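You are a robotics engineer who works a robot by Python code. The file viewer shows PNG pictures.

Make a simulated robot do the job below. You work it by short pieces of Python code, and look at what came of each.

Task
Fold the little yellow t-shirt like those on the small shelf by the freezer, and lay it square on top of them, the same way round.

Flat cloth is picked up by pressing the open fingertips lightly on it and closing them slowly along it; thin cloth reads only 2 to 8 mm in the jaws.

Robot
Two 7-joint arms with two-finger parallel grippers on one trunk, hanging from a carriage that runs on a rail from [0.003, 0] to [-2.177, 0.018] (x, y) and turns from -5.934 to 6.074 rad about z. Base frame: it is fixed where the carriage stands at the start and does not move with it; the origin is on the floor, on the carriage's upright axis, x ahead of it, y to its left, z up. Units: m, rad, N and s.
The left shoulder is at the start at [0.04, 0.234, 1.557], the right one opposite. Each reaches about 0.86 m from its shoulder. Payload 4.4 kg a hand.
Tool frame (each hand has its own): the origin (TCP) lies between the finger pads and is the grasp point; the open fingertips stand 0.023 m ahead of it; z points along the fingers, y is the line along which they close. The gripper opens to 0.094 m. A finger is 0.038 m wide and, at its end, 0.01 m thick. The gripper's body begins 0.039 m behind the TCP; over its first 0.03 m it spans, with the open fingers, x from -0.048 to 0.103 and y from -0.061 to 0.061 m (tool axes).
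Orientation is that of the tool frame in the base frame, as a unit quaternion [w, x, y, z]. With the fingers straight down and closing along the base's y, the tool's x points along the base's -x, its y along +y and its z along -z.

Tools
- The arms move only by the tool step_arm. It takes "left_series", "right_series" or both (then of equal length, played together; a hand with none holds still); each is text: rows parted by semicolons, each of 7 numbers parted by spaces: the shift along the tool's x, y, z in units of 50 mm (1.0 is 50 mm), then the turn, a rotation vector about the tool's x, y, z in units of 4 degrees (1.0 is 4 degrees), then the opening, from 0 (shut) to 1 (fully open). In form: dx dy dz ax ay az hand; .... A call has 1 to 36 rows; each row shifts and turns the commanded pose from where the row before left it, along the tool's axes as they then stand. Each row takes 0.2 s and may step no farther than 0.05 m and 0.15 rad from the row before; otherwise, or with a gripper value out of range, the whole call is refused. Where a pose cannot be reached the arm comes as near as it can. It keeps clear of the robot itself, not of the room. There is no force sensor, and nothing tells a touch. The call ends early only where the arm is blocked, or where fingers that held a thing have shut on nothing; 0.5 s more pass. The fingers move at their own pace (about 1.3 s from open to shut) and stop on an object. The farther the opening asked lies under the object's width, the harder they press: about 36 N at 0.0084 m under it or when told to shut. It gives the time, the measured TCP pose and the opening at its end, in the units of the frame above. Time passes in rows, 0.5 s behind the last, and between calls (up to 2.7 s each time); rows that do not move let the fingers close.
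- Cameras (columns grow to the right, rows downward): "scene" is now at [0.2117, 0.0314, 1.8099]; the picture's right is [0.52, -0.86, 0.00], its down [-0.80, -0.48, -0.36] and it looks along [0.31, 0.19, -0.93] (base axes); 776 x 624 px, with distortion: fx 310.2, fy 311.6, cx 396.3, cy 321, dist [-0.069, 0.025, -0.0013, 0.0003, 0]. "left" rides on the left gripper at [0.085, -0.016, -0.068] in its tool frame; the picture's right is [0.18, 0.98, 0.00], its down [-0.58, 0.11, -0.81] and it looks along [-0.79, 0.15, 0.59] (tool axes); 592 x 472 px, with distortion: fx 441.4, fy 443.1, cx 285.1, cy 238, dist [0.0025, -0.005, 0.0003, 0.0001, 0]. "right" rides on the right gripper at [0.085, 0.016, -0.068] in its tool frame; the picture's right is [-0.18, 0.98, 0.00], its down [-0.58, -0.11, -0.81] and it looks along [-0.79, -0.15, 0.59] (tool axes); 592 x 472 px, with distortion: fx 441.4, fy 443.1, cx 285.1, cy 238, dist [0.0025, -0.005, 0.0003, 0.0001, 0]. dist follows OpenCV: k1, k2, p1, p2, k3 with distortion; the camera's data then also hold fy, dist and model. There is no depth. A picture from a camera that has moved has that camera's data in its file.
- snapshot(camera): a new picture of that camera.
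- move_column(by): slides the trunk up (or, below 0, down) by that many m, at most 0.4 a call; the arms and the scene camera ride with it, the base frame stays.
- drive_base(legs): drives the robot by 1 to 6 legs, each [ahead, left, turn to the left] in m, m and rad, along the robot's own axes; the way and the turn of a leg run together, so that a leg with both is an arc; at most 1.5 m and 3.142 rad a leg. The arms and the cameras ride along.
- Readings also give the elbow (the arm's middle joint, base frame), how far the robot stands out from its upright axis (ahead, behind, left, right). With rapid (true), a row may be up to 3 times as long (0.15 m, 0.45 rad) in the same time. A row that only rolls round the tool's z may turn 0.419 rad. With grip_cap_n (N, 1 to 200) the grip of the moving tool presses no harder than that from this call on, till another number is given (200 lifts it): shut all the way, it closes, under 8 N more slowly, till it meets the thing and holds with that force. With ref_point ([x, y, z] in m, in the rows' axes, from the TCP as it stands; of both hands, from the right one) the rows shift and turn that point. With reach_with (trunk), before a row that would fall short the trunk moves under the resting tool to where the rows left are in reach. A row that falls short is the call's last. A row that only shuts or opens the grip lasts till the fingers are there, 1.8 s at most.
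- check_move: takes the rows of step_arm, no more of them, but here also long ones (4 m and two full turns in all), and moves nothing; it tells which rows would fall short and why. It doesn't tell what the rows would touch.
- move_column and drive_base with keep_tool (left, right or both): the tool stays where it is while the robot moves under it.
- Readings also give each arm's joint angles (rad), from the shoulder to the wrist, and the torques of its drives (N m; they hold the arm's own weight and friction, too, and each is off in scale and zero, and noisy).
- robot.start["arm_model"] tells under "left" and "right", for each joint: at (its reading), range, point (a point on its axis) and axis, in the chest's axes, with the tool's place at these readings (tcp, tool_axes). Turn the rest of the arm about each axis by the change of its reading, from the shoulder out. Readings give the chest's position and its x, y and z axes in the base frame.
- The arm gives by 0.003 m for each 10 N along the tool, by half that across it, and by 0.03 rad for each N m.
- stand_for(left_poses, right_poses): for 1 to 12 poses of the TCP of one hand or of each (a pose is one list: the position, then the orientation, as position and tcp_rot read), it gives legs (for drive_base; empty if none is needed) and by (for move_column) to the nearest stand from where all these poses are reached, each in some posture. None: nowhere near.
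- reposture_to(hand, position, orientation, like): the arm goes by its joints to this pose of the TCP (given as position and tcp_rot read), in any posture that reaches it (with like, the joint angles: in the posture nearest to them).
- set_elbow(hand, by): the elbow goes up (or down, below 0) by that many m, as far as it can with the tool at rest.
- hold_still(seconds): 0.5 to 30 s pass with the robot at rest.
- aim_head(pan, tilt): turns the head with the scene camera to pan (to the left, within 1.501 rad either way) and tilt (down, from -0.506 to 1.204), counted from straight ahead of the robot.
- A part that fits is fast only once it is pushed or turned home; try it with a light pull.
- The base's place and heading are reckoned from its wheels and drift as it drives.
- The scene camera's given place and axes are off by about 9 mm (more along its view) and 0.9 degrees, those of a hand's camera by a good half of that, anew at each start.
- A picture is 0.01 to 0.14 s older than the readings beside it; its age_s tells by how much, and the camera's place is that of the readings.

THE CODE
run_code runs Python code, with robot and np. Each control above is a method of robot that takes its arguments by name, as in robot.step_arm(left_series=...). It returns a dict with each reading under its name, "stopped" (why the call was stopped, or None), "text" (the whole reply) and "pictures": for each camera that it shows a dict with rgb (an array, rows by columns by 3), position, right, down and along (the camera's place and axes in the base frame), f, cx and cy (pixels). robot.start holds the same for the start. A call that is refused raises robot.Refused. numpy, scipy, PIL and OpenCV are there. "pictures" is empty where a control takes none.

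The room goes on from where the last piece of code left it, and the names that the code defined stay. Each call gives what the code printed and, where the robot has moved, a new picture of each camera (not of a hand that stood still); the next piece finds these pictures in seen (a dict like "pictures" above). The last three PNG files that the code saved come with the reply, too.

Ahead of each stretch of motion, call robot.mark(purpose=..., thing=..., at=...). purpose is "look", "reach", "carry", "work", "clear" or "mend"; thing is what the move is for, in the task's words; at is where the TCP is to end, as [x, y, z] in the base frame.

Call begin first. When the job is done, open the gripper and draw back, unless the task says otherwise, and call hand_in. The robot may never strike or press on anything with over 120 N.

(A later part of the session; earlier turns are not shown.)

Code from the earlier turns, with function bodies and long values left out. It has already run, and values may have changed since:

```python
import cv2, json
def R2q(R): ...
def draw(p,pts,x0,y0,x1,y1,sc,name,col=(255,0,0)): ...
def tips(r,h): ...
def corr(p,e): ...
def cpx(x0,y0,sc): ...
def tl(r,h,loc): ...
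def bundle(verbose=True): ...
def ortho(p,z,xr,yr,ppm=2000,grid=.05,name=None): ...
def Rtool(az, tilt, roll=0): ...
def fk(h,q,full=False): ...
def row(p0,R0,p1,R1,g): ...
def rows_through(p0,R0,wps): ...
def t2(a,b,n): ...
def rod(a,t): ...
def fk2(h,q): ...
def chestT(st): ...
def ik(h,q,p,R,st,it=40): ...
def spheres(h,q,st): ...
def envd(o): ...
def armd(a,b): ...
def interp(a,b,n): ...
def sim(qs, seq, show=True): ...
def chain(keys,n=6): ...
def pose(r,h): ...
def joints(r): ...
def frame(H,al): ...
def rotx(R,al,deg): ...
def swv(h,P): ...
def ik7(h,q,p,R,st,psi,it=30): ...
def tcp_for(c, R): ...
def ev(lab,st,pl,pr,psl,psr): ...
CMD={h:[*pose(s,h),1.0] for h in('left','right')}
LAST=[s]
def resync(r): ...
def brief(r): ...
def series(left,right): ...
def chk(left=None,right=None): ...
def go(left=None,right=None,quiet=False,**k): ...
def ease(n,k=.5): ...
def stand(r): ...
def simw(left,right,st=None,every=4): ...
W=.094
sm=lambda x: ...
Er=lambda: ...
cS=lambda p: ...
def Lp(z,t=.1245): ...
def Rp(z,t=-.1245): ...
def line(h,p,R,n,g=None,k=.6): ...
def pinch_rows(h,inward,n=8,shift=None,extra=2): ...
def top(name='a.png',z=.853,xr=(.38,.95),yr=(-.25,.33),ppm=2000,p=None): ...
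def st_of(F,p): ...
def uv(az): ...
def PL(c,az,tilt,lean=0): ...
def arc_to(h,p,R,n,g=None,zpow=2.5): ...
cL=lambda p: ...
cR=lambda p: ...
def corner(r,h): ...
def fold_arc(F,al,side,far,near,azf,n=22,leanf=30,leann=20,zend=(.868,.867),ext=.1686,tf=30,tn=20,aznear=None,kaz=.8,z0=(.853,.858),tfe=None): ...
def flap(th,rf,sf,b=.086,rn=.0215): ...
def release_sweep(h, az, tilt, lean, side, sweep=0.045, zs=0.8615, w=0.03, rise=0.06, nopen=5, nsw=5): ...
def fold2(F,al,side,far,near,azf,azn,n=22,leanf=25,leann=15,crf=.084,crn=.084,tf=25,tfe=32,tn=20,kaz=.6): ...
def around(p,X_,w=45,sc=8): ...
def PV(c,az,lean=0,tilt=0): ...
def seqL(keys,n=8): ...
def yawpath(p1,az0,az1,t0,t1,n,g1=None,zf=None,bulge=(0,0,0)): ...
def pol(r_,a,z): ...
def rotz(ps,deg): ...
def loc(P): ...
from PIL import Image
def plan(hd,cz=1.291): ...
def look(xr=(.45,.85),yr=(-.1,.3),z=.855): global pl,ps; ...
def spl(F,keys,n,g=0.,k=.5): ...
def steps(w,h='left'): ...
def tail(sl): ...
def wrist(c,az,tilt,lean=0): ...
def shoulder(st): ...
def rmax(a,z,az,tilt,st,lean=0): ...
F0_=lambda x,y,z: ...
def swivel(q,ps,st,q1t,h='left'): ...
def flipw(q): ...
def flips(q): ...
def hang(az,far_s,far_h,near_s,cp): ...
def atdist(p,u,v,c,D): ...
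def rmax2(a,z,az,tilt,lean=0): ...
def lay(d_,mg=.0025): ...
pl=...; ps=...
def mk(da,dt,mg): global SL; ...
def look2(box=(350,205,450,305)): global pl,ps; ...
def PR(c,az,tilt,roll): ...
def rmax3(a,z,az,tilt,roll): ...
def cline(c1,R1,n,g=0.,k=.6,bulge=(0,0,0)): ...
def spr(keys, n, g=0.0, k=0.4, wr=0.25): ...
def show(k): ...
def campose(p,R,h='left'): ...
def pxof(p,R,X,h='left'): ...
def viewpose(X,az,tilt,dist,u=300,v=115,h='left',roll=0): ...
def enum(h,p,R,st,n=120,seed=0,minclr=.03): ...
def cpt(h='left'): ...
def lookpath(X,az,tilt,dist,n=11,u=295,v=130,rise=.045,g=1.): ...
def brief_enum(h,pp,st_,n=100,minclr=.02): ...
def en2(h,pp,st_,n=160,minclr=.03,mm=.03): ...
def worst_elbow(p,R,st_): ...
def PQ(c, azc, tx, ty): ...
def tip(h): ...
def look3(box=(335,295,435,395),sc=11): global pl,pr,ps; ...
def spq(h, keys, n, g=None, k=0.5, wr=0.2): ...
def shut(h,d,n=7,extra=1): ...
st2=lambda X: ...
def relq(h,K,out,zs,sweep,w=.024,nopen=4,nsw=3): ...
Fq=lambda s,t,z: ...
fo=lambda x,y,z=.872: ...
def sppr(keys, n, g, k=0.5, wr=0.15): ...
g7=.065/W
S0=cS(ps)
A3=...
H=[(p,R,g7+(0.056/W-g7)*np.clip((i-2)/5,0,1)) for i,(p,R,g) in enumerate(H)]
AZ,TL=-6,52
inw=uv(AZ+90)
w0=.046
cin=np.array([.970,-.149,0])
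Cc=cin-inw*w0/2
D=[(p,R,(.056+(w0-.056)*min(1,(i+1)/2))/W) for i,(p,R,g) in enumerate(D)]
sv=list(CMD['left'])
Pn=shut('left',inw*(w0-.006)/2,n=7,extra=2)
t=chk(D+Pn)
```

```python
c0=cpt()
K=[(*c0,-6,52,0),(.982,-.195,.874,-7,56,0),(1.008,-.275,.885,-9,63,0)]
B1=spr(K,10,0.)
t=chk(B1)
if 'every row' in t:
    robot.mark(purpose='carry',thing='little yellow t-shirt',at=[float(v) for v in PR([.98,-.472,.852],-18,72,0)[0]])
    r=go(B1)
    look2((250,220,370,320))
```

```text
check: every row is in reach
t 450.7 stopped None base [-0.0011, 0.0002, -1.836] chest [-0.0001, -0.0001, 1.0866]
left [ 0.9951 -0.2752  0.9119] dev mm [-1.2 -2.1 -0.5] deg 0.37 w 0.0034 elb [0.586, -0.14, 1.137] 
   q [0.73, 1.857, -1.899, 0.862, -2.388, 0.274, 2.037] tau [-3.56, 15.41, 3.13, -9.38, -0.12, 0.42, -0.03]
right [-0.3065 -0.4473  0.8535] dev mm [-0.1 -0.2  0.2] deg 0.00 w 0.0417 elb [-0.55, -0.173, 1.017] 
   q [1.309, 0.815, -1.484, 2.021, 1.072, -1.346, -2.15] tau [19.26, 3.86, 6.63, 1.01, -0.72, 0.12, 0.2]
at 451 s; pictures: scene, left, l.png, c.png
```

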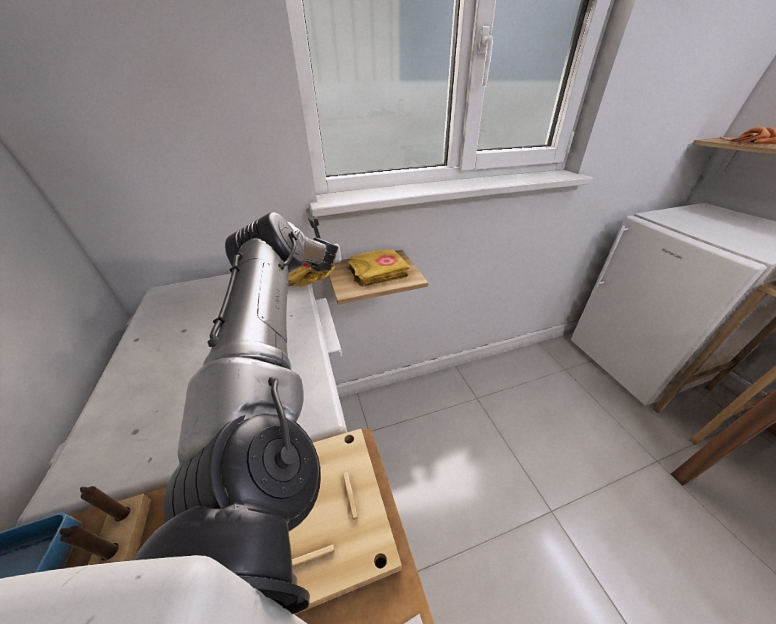

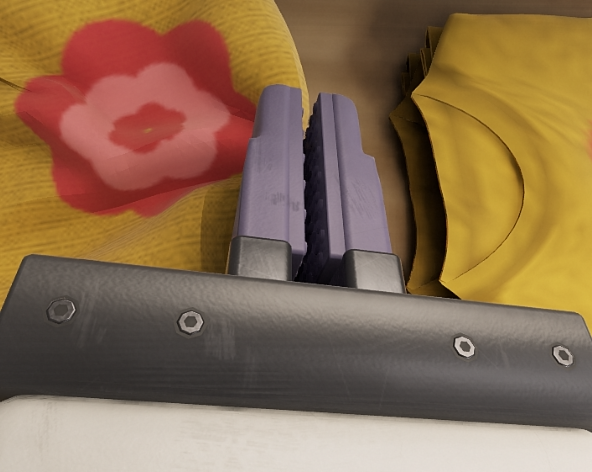

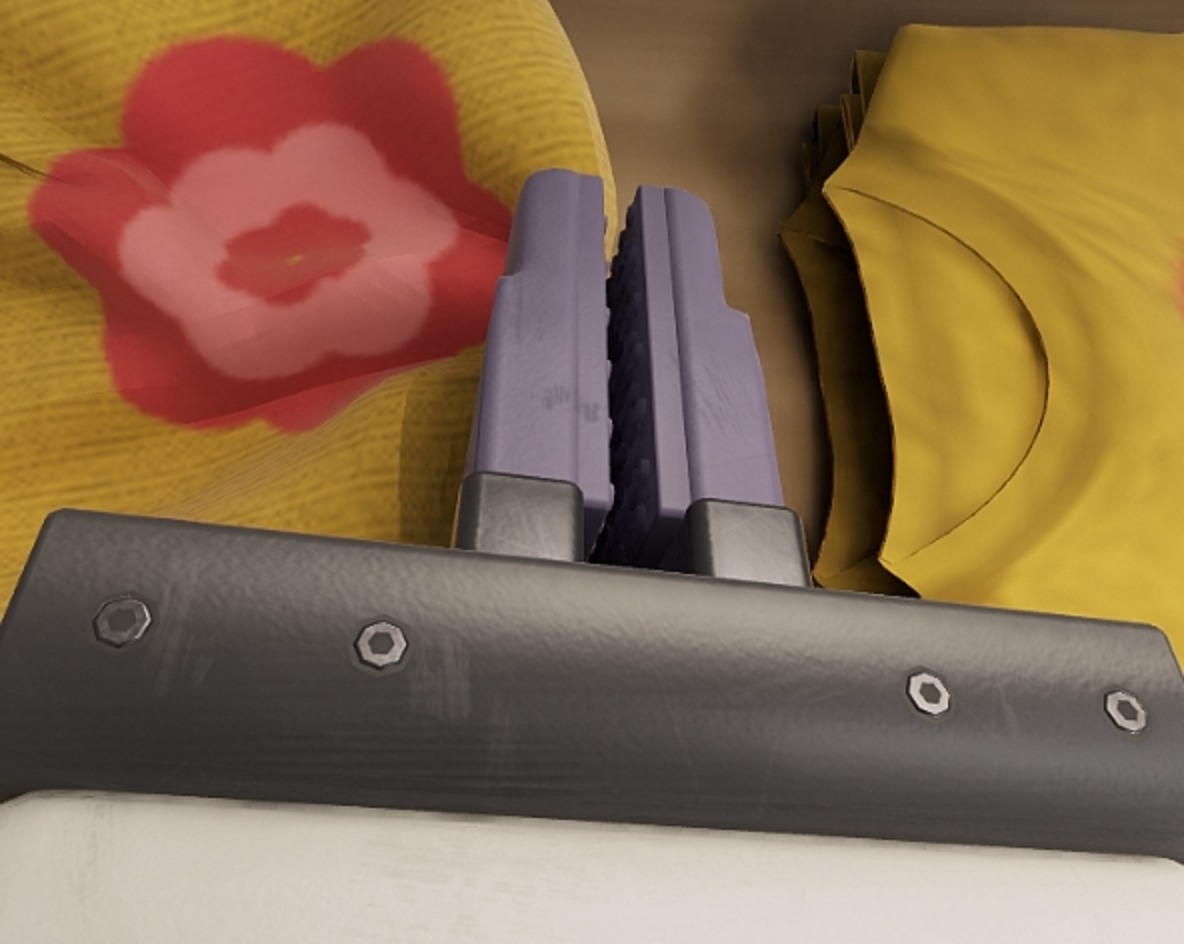

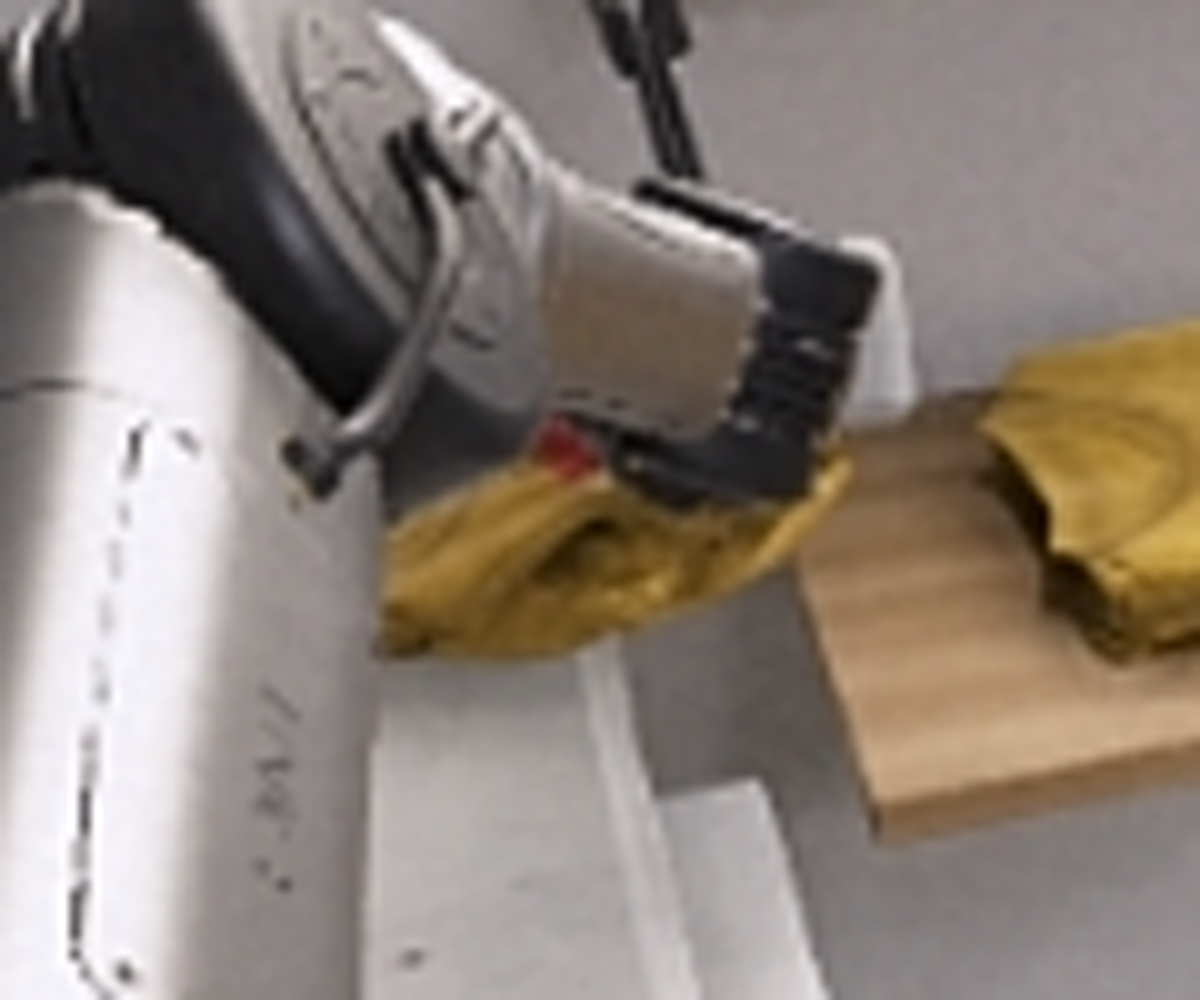

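```python
L1=cL(pl);S1=cS(ps)
ortho(L1,.875,(.92,1.14),(-.36,-.14),4000,.02,'o.png')
ortho(L1,.829,(.92,1.18),(-.50,-.26),4000,.02,'o2.png')
ortho(S1,.86,(.86,1.14),(-.36,-.06),3000,.05,'o3.png')
print(L1['position'])
```

```text
[ 0.9712 -0.2528  1.0223]
at 451 s; pictures: o.png, o2.png, o3.png
```

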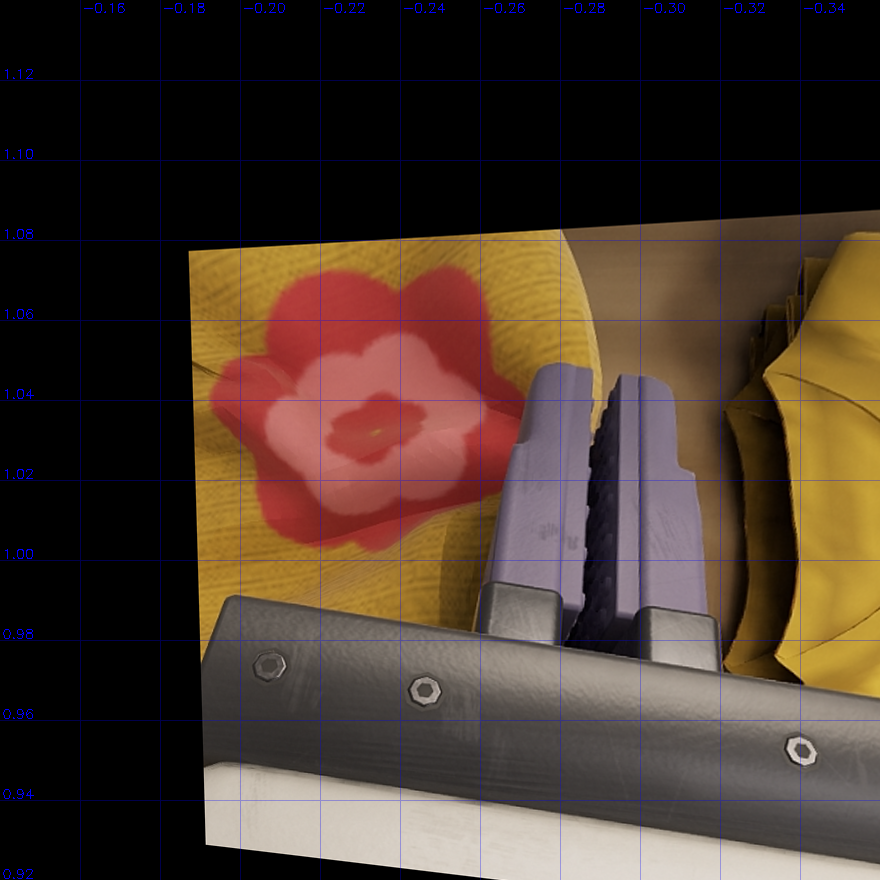

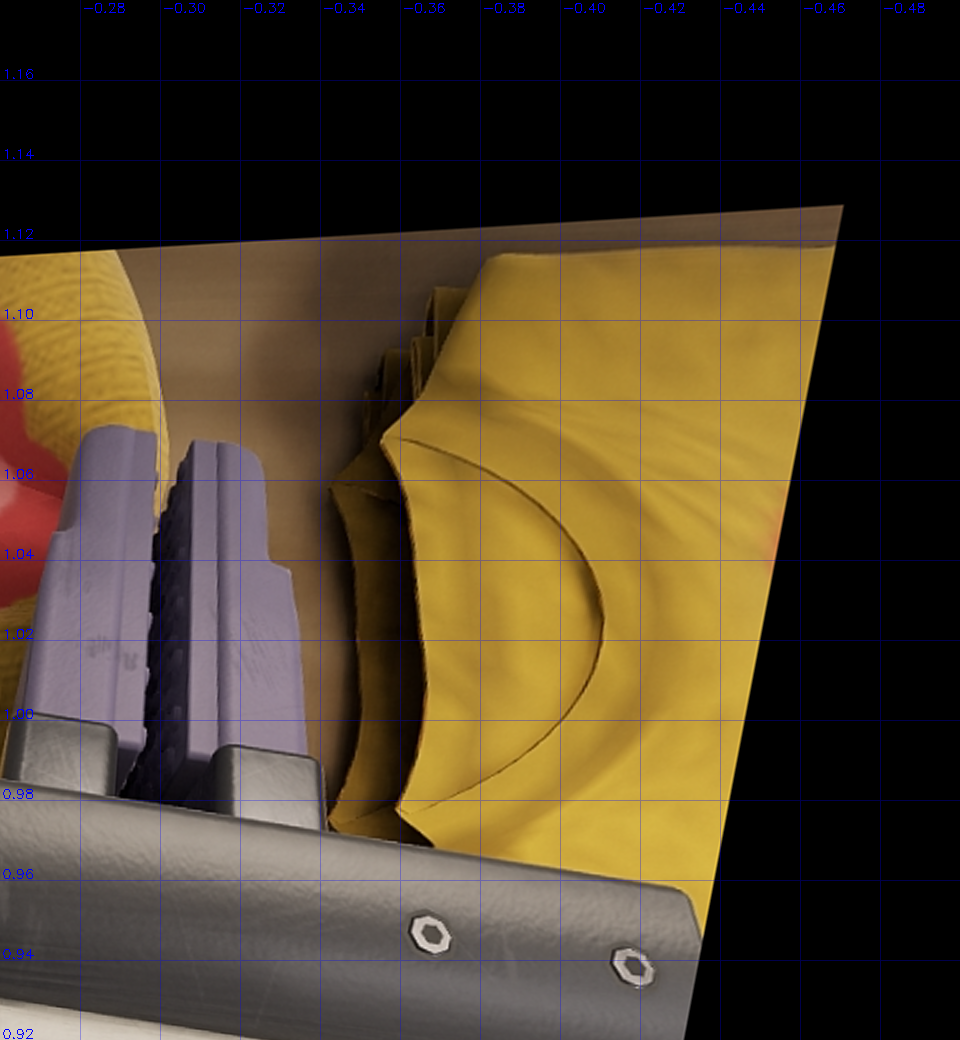

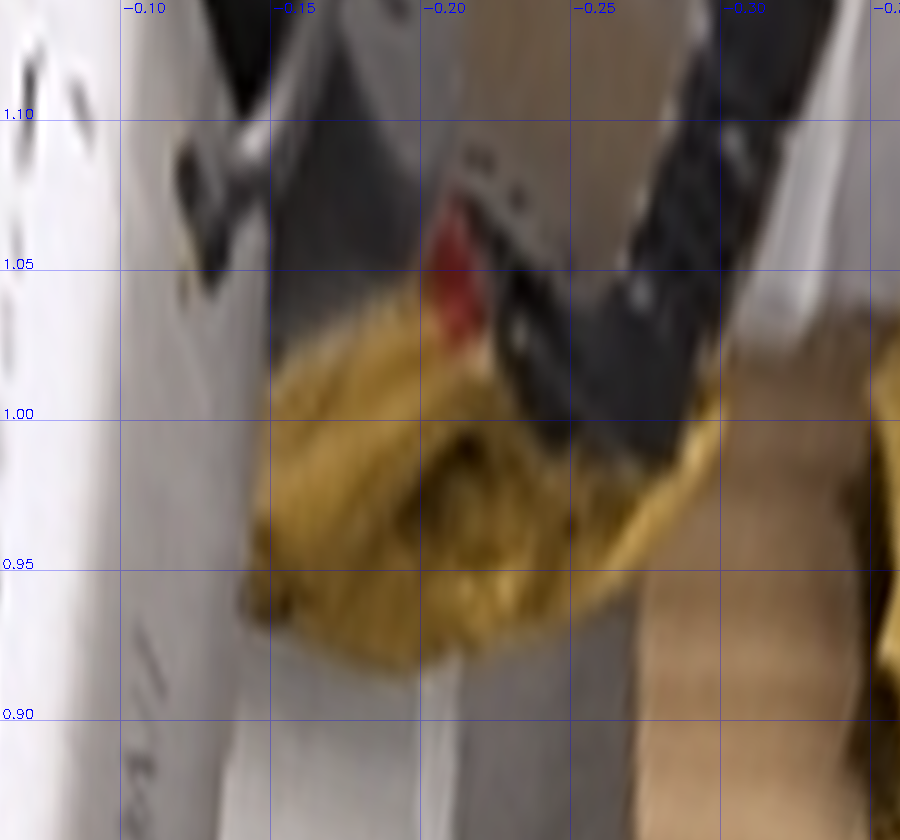

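```python
st=stand(LAST[0])
def kk(a,z,az,tl,m=.002,r_=None):
    rr=rmax3(a,z,az,tl,0)-m if r_ is None else r_
    return (*pol(rr,a,z),az,tl,0)
K=[(1.008,-.275,.885,-9,63,0),kk(-18.3,.888,-14,72,r_=1.082),kk(-21.5,.883,-18,76),kk(-24,.868,-20,76),kk(-26.3,.853,-20,76)]
print(np.round(K,3))
B2=spr(K,14,0.)
t=chk(B2)
simw(B2,None,every=3)
```

```text
[[  1.008  -0.275   0.885  -9.     63.      0.   ]
 [  1.027  -0.34    0.888 -14.     72.      0.   ]
 [  1.022  -0.402   0.883 -18.     76.      0.   ]
 [  1.     -0.445   0.868 -20.     76.      0.   ]
 [  0.977  -0.483   0.853 -20.     76.      0.   ]]
check: every row is in reach
0       err 0.000 0.000 arms 0.345 L lid 0.066 R table 0.055 elb [ 0.59 -0.15  1.13] [-0.55 -0.17  1.02] [ 0.8  1.8 -1.9  0.8 -2.4  0.3  2.1] [ 1.3  0.8 -1.5  2.   1.1 -1.3 -2.2]
3       err 0.000 0.000 arms 0.345 L lid 0.076 R table 0.055 elb [ 0.58 -0.17  1.09] [-0.55 -0.17  1.02] [ 0.9  1.7 -2.   0.6 -2.7  0.3  2.2] [ 1.3  0.8 -1.5  2.   1.1 -1.3 -2.2]
6       err 0.000 0.000 arms 0.345 L lid 0.093 R table 0.055 elb [ 0.57 -0.21  1.05] [-0.55 -0.17  1.02] [ 0.9  1.6 -2.1  0.4 -2.8  0.2  2.5] [ 1.3  0.8 -1.5  2.   1.1 -1.3 -2.2]
9       err 0.000 0.000 arms 0.345 L table 0.097 R table 0.055 elb [ 0.56 -0.24  1.03] [-0.55 -0.17  1.02] [ 0.9  1.4 -2.2  0.3 -2.7  0.2  2.4] [ 1.3  0.8 -1.5  2.   1.1 -1.3 -2.2]
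12      err 0.000 0.000 arms 0.345 L table 0.092 R table 0.055 elb [ 0.55 -0.26  1.02] [-0.55 -0.17  1.02] [ 1.   1.4 -2.2  0.4 -2.7  0.3  2.3] [ 1.3  0.8 -1.5  2.   1.1 -1.3 -2.2]
13      err 0.000 0.000 arms 0.345 L table 0.091 R table 0.055 elb [ 0.55 -0.26  1.02] [-0.55 -0.17  1.02] [ 1.   1.4 -2.2  0.4 -2.7  0.3  2.3] [ 1.3  0.8 -1.5  2.   1.1 -1.3 -2.2]
worst [0.0002 0.    ] [0.3447 0.0661 0.0549]
at 451 s; pictures: scene
```

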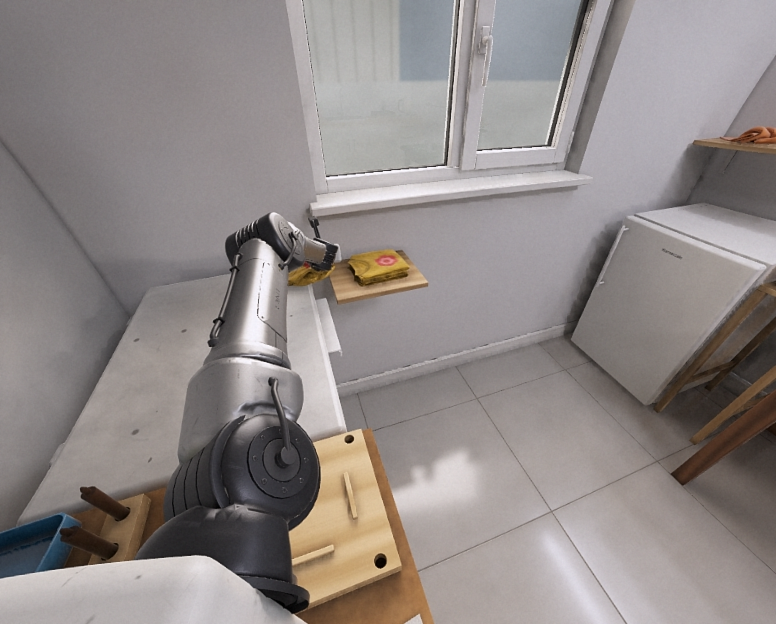

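```python
r=go(B2)
look2((310,215,430,315))
L2=cL(pl);S2=cS(ps)
ortho(L2,.845,(.90,1.16),(-.60,-.32),3500,.02,'o.png')
```

```text
t 454.3 stopped None base [-0.0011, 0.0003, -1.836] chest [0.0001, -0.0, 1.0866]
left [ 0.9598 -0.4786  0.877 ] dev mm [-0.8 -1.7  0. ] deg 0.25 w 0.0031 elb [0.548, -0.264, 1.022] 
   q [0.997, 1.388, -2.094, 0.356, -2.681, 0.288, 2.232] tau [6.76, 10.32, 2.12, -8.94, -0.2, 0.35, 0.01]
right [-0.3062 -0.4471  0.8533] dev mm [0.2 0.  0. ] deg 0.00 w 0.0417 elb [-0.55, -0.173, 1.017] 
   q [1.309, 0.815, -1.484, 2.021, 1.07, -1.346, -2.15] tau [19.56, 4.13, 6.97, 1.15, -0.77, 0.12, 0.2]
at 454 s; pictures: scene, left, l.png, c.png, o.png
```

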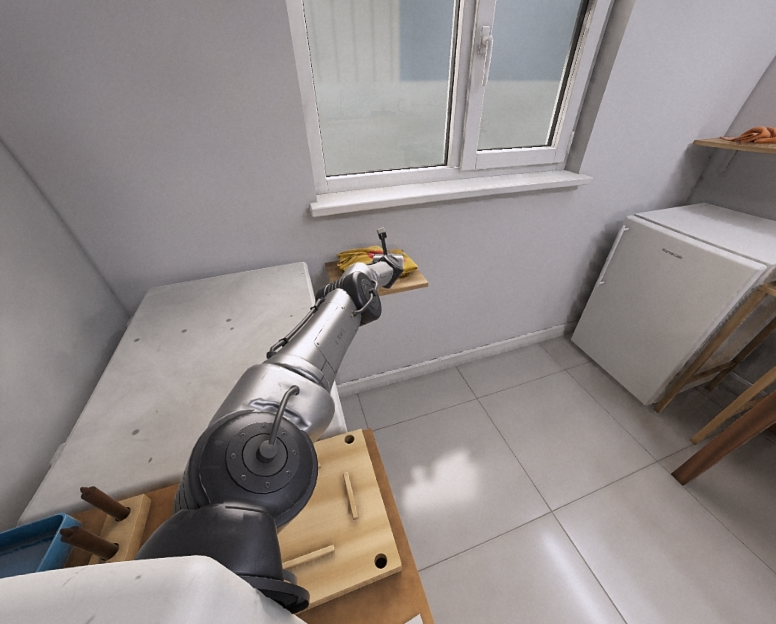

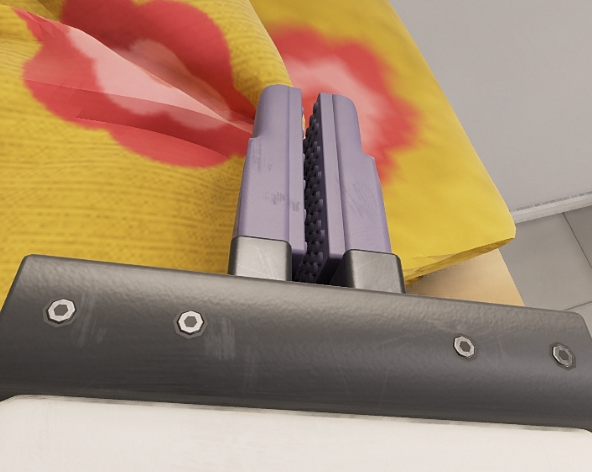

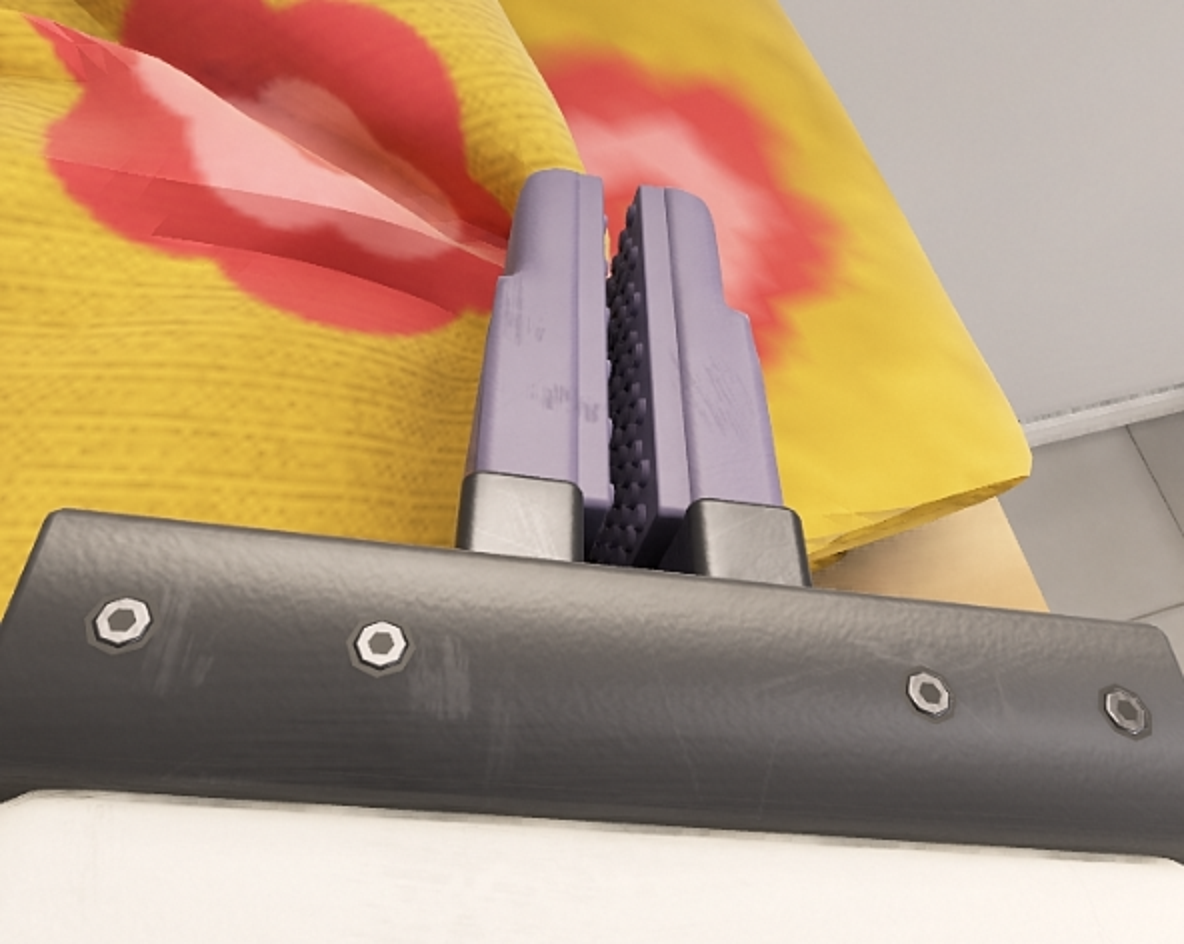

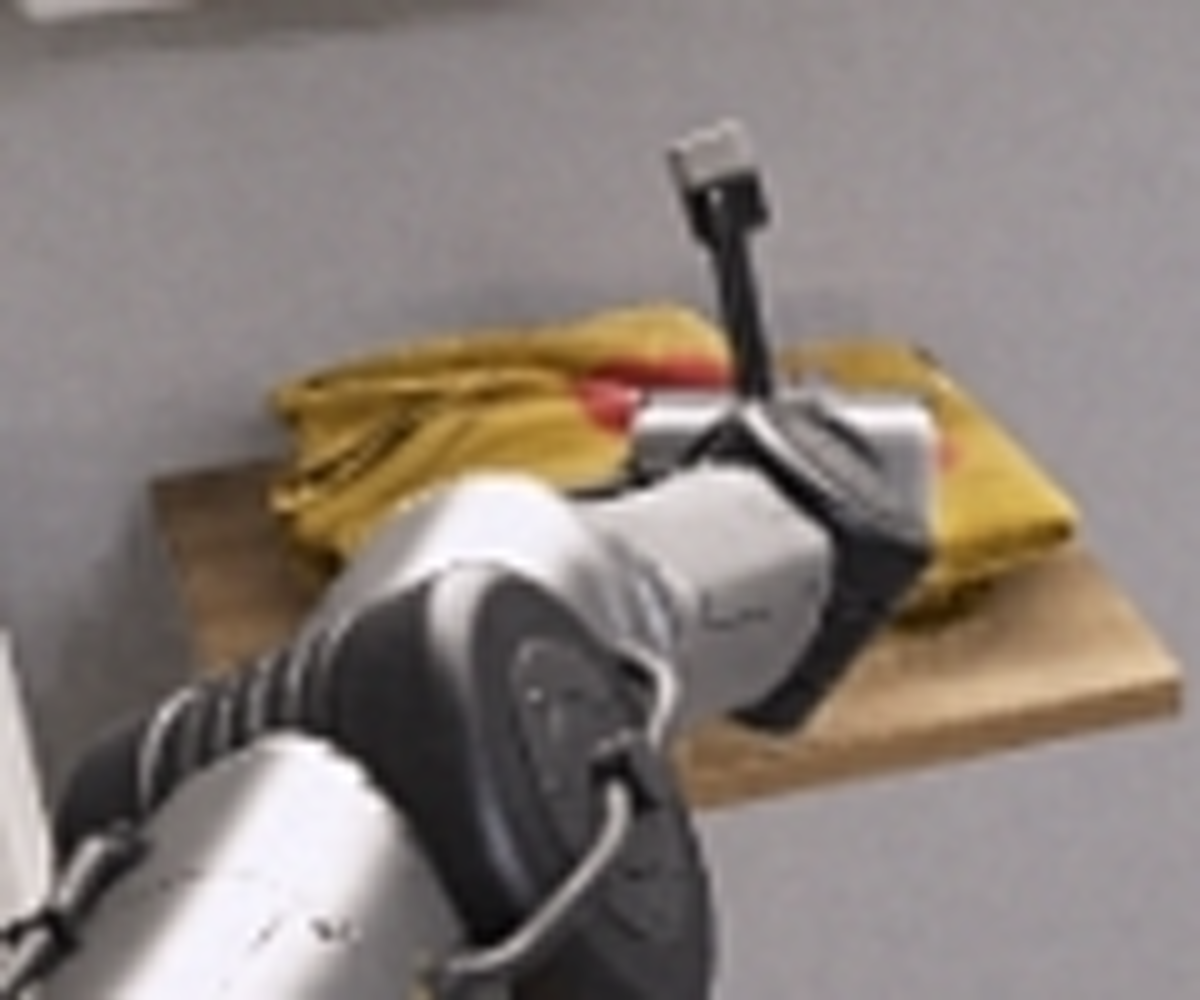

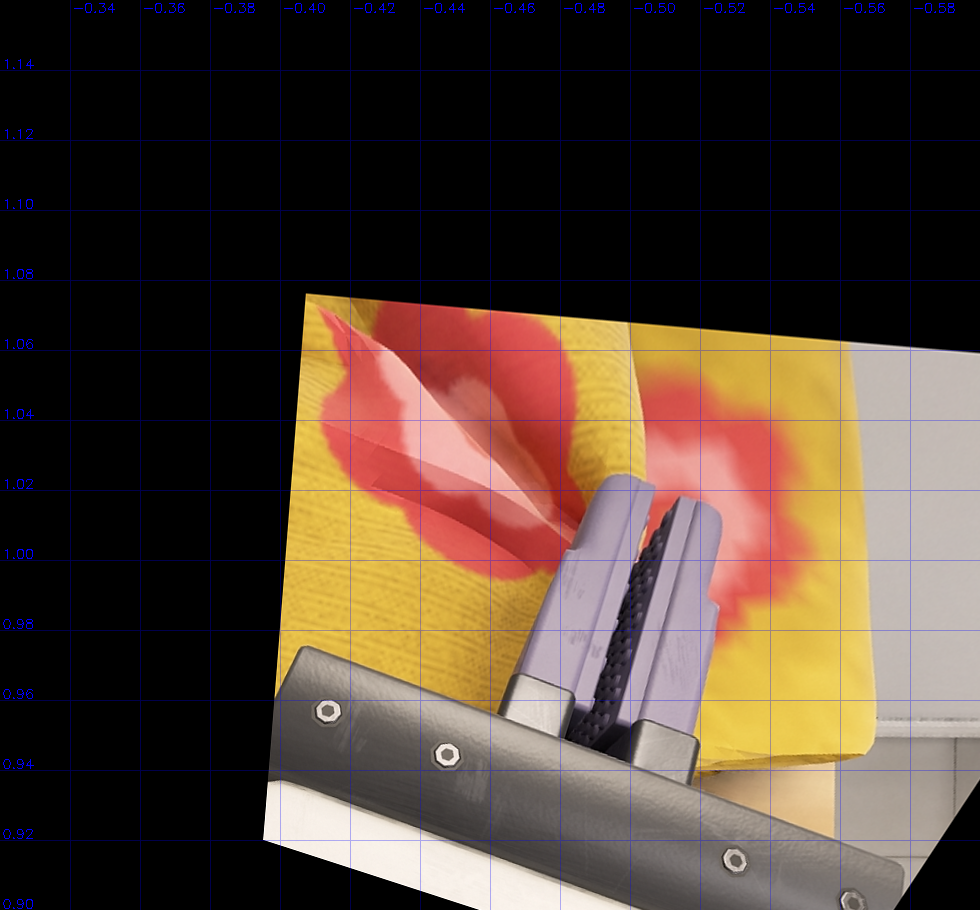

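```python
box=(335,235,435,300)
def cr(p,sc=12): 
    x0,y0,x1,y1=box;return cv2.resize(p['rgb'][y0:y1,x0:x1],None,fx=sc,fy=sc,interpolation=cv2.INTER_LANCZOS4)
# average several still pictures against grain
acc=np.mean([robot.snapshot(camera='scene')['pictures']['scene']['rgb'].astype(float) for _ in range(4)],0)
S2a=dict(S2);S2a['rgb']=acc.astype(np.uint8)
Image.fromarray(np.vstack([cr(S0),cr(S2a)])).save('c.png')
ortho(L2,.829,(.88,1.12),(-.64,-.40),4000,.02,'o.png')
a=ortho(S0,.829,(.86,1.18),(-.64,-.28),2000,.05);b=ortho(S2a,.829,(.86,1.18),(-.64,-.28),2000,.05)
Image.fromarray(np.hstack([a,b])).save('o2.png')
print(L2['position'])
```

```text
[ 0.9184 -0.4446  0.9784]
at 454 s; pictures: c.png, o.png, o2.png
```

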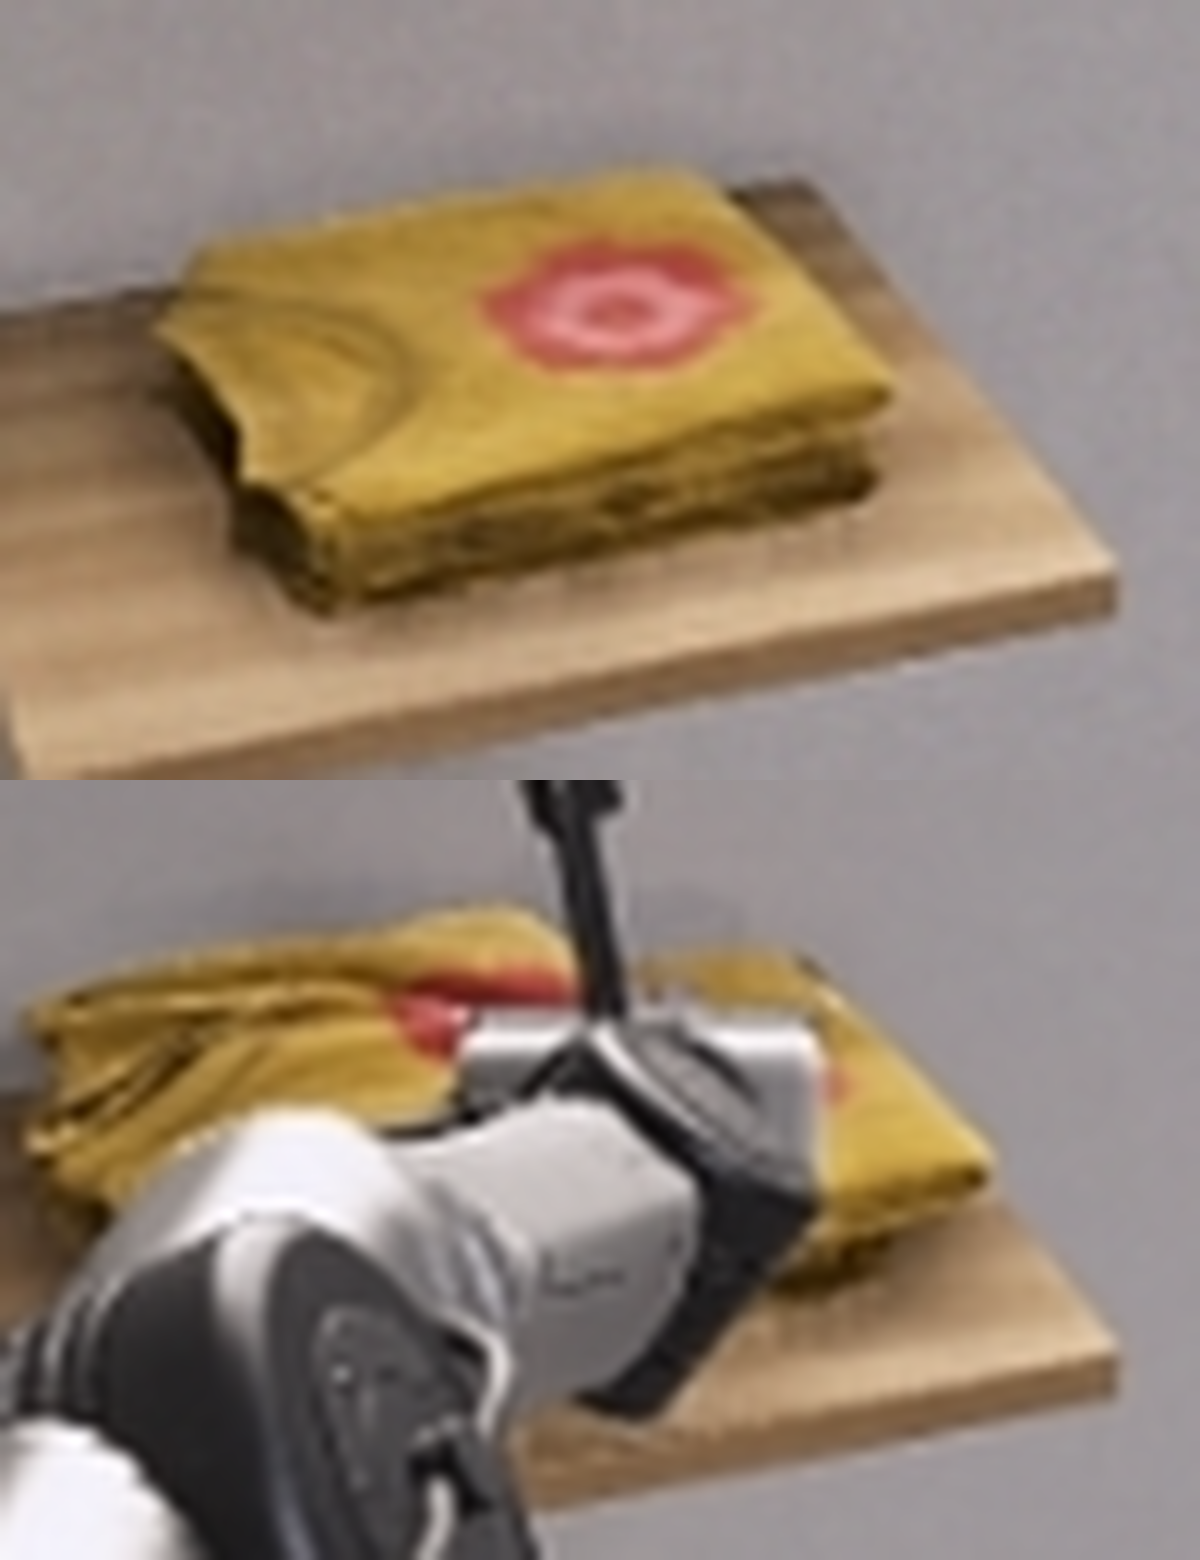

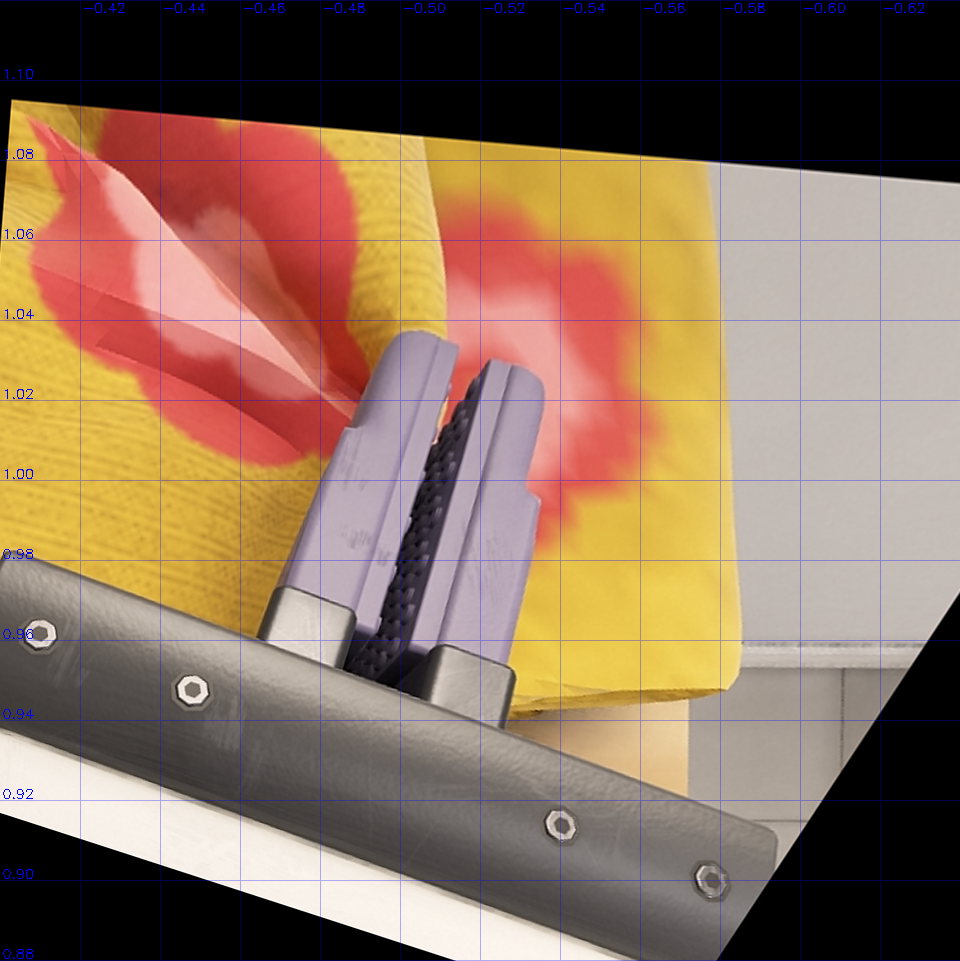

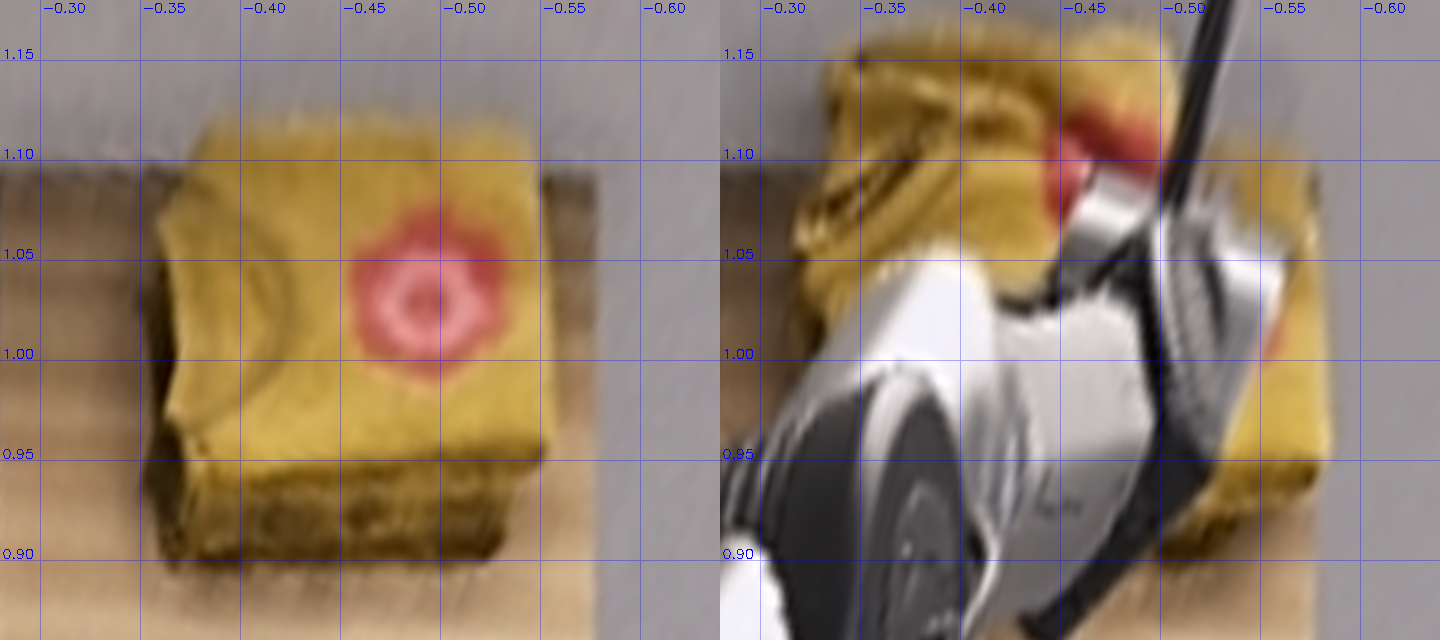

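```python
c0=cpt();print(c0)
print(rmax3(-26.1,.836,-20,68,0))
P1=pol(1.081,-26.1,.8365)
K=[(*c0,-20,76,0),(*P1,-20,68,0)]
M1=spr(K,4,0.)
t=chk(M1);print(P1)
tau0=np.array(LAST[0]['left_joint torques'])
if 'every row' in t:
    robot.mark(purpose='mend',thing='top shirt of the stack on the small shelf',at=[float(v) for v in PR([.962,-.408,.835],-18,60,0)[0]])
    r=go(M1)
    look2((310,215,430,315))
    print(corner(r,'left'))
```

```text
[ 0.9773 -0.483   0.853 ]
1.0834994945743268
check: every row is in reach
[ 0.9708 -0.4756  0.8365]
t 455.7 stopped None base [-0.001, 0.0002, -1.836] chest [0.0024, -0.0019, 1.0867]
left [ 0.9607 -0.4758  0.8703] dev mm [ 3.3 -5.1  7.6] deg 1.05 w 0.0034 elb [0.55, -0.261, 1.029] 
   q [1.044, 1.407, -2.115, 0.368, -2.204, 0.229, 1.752] tau [2.62, 7.46, 0.18, -0.64, 0.24, 0.63, -0.12]
right [-0.3036 -0.4493  0.853 ] dev mm [ 2.8 -2.2 -0.3] deg 0.27 w 0.0417 elb [-0.55, -0.172, 1.017] 
   q [1.307, 0.815, -1.484, 2.021, 1.07, -1.346, -2.15] tau [19.65, 3.26, 7.23, 1.52, -0.68, 0.07, 0.21]
[ 0.9744 -0.481   0.8443]
at 456 s; pictures: scene, left, l.png, c.png
```

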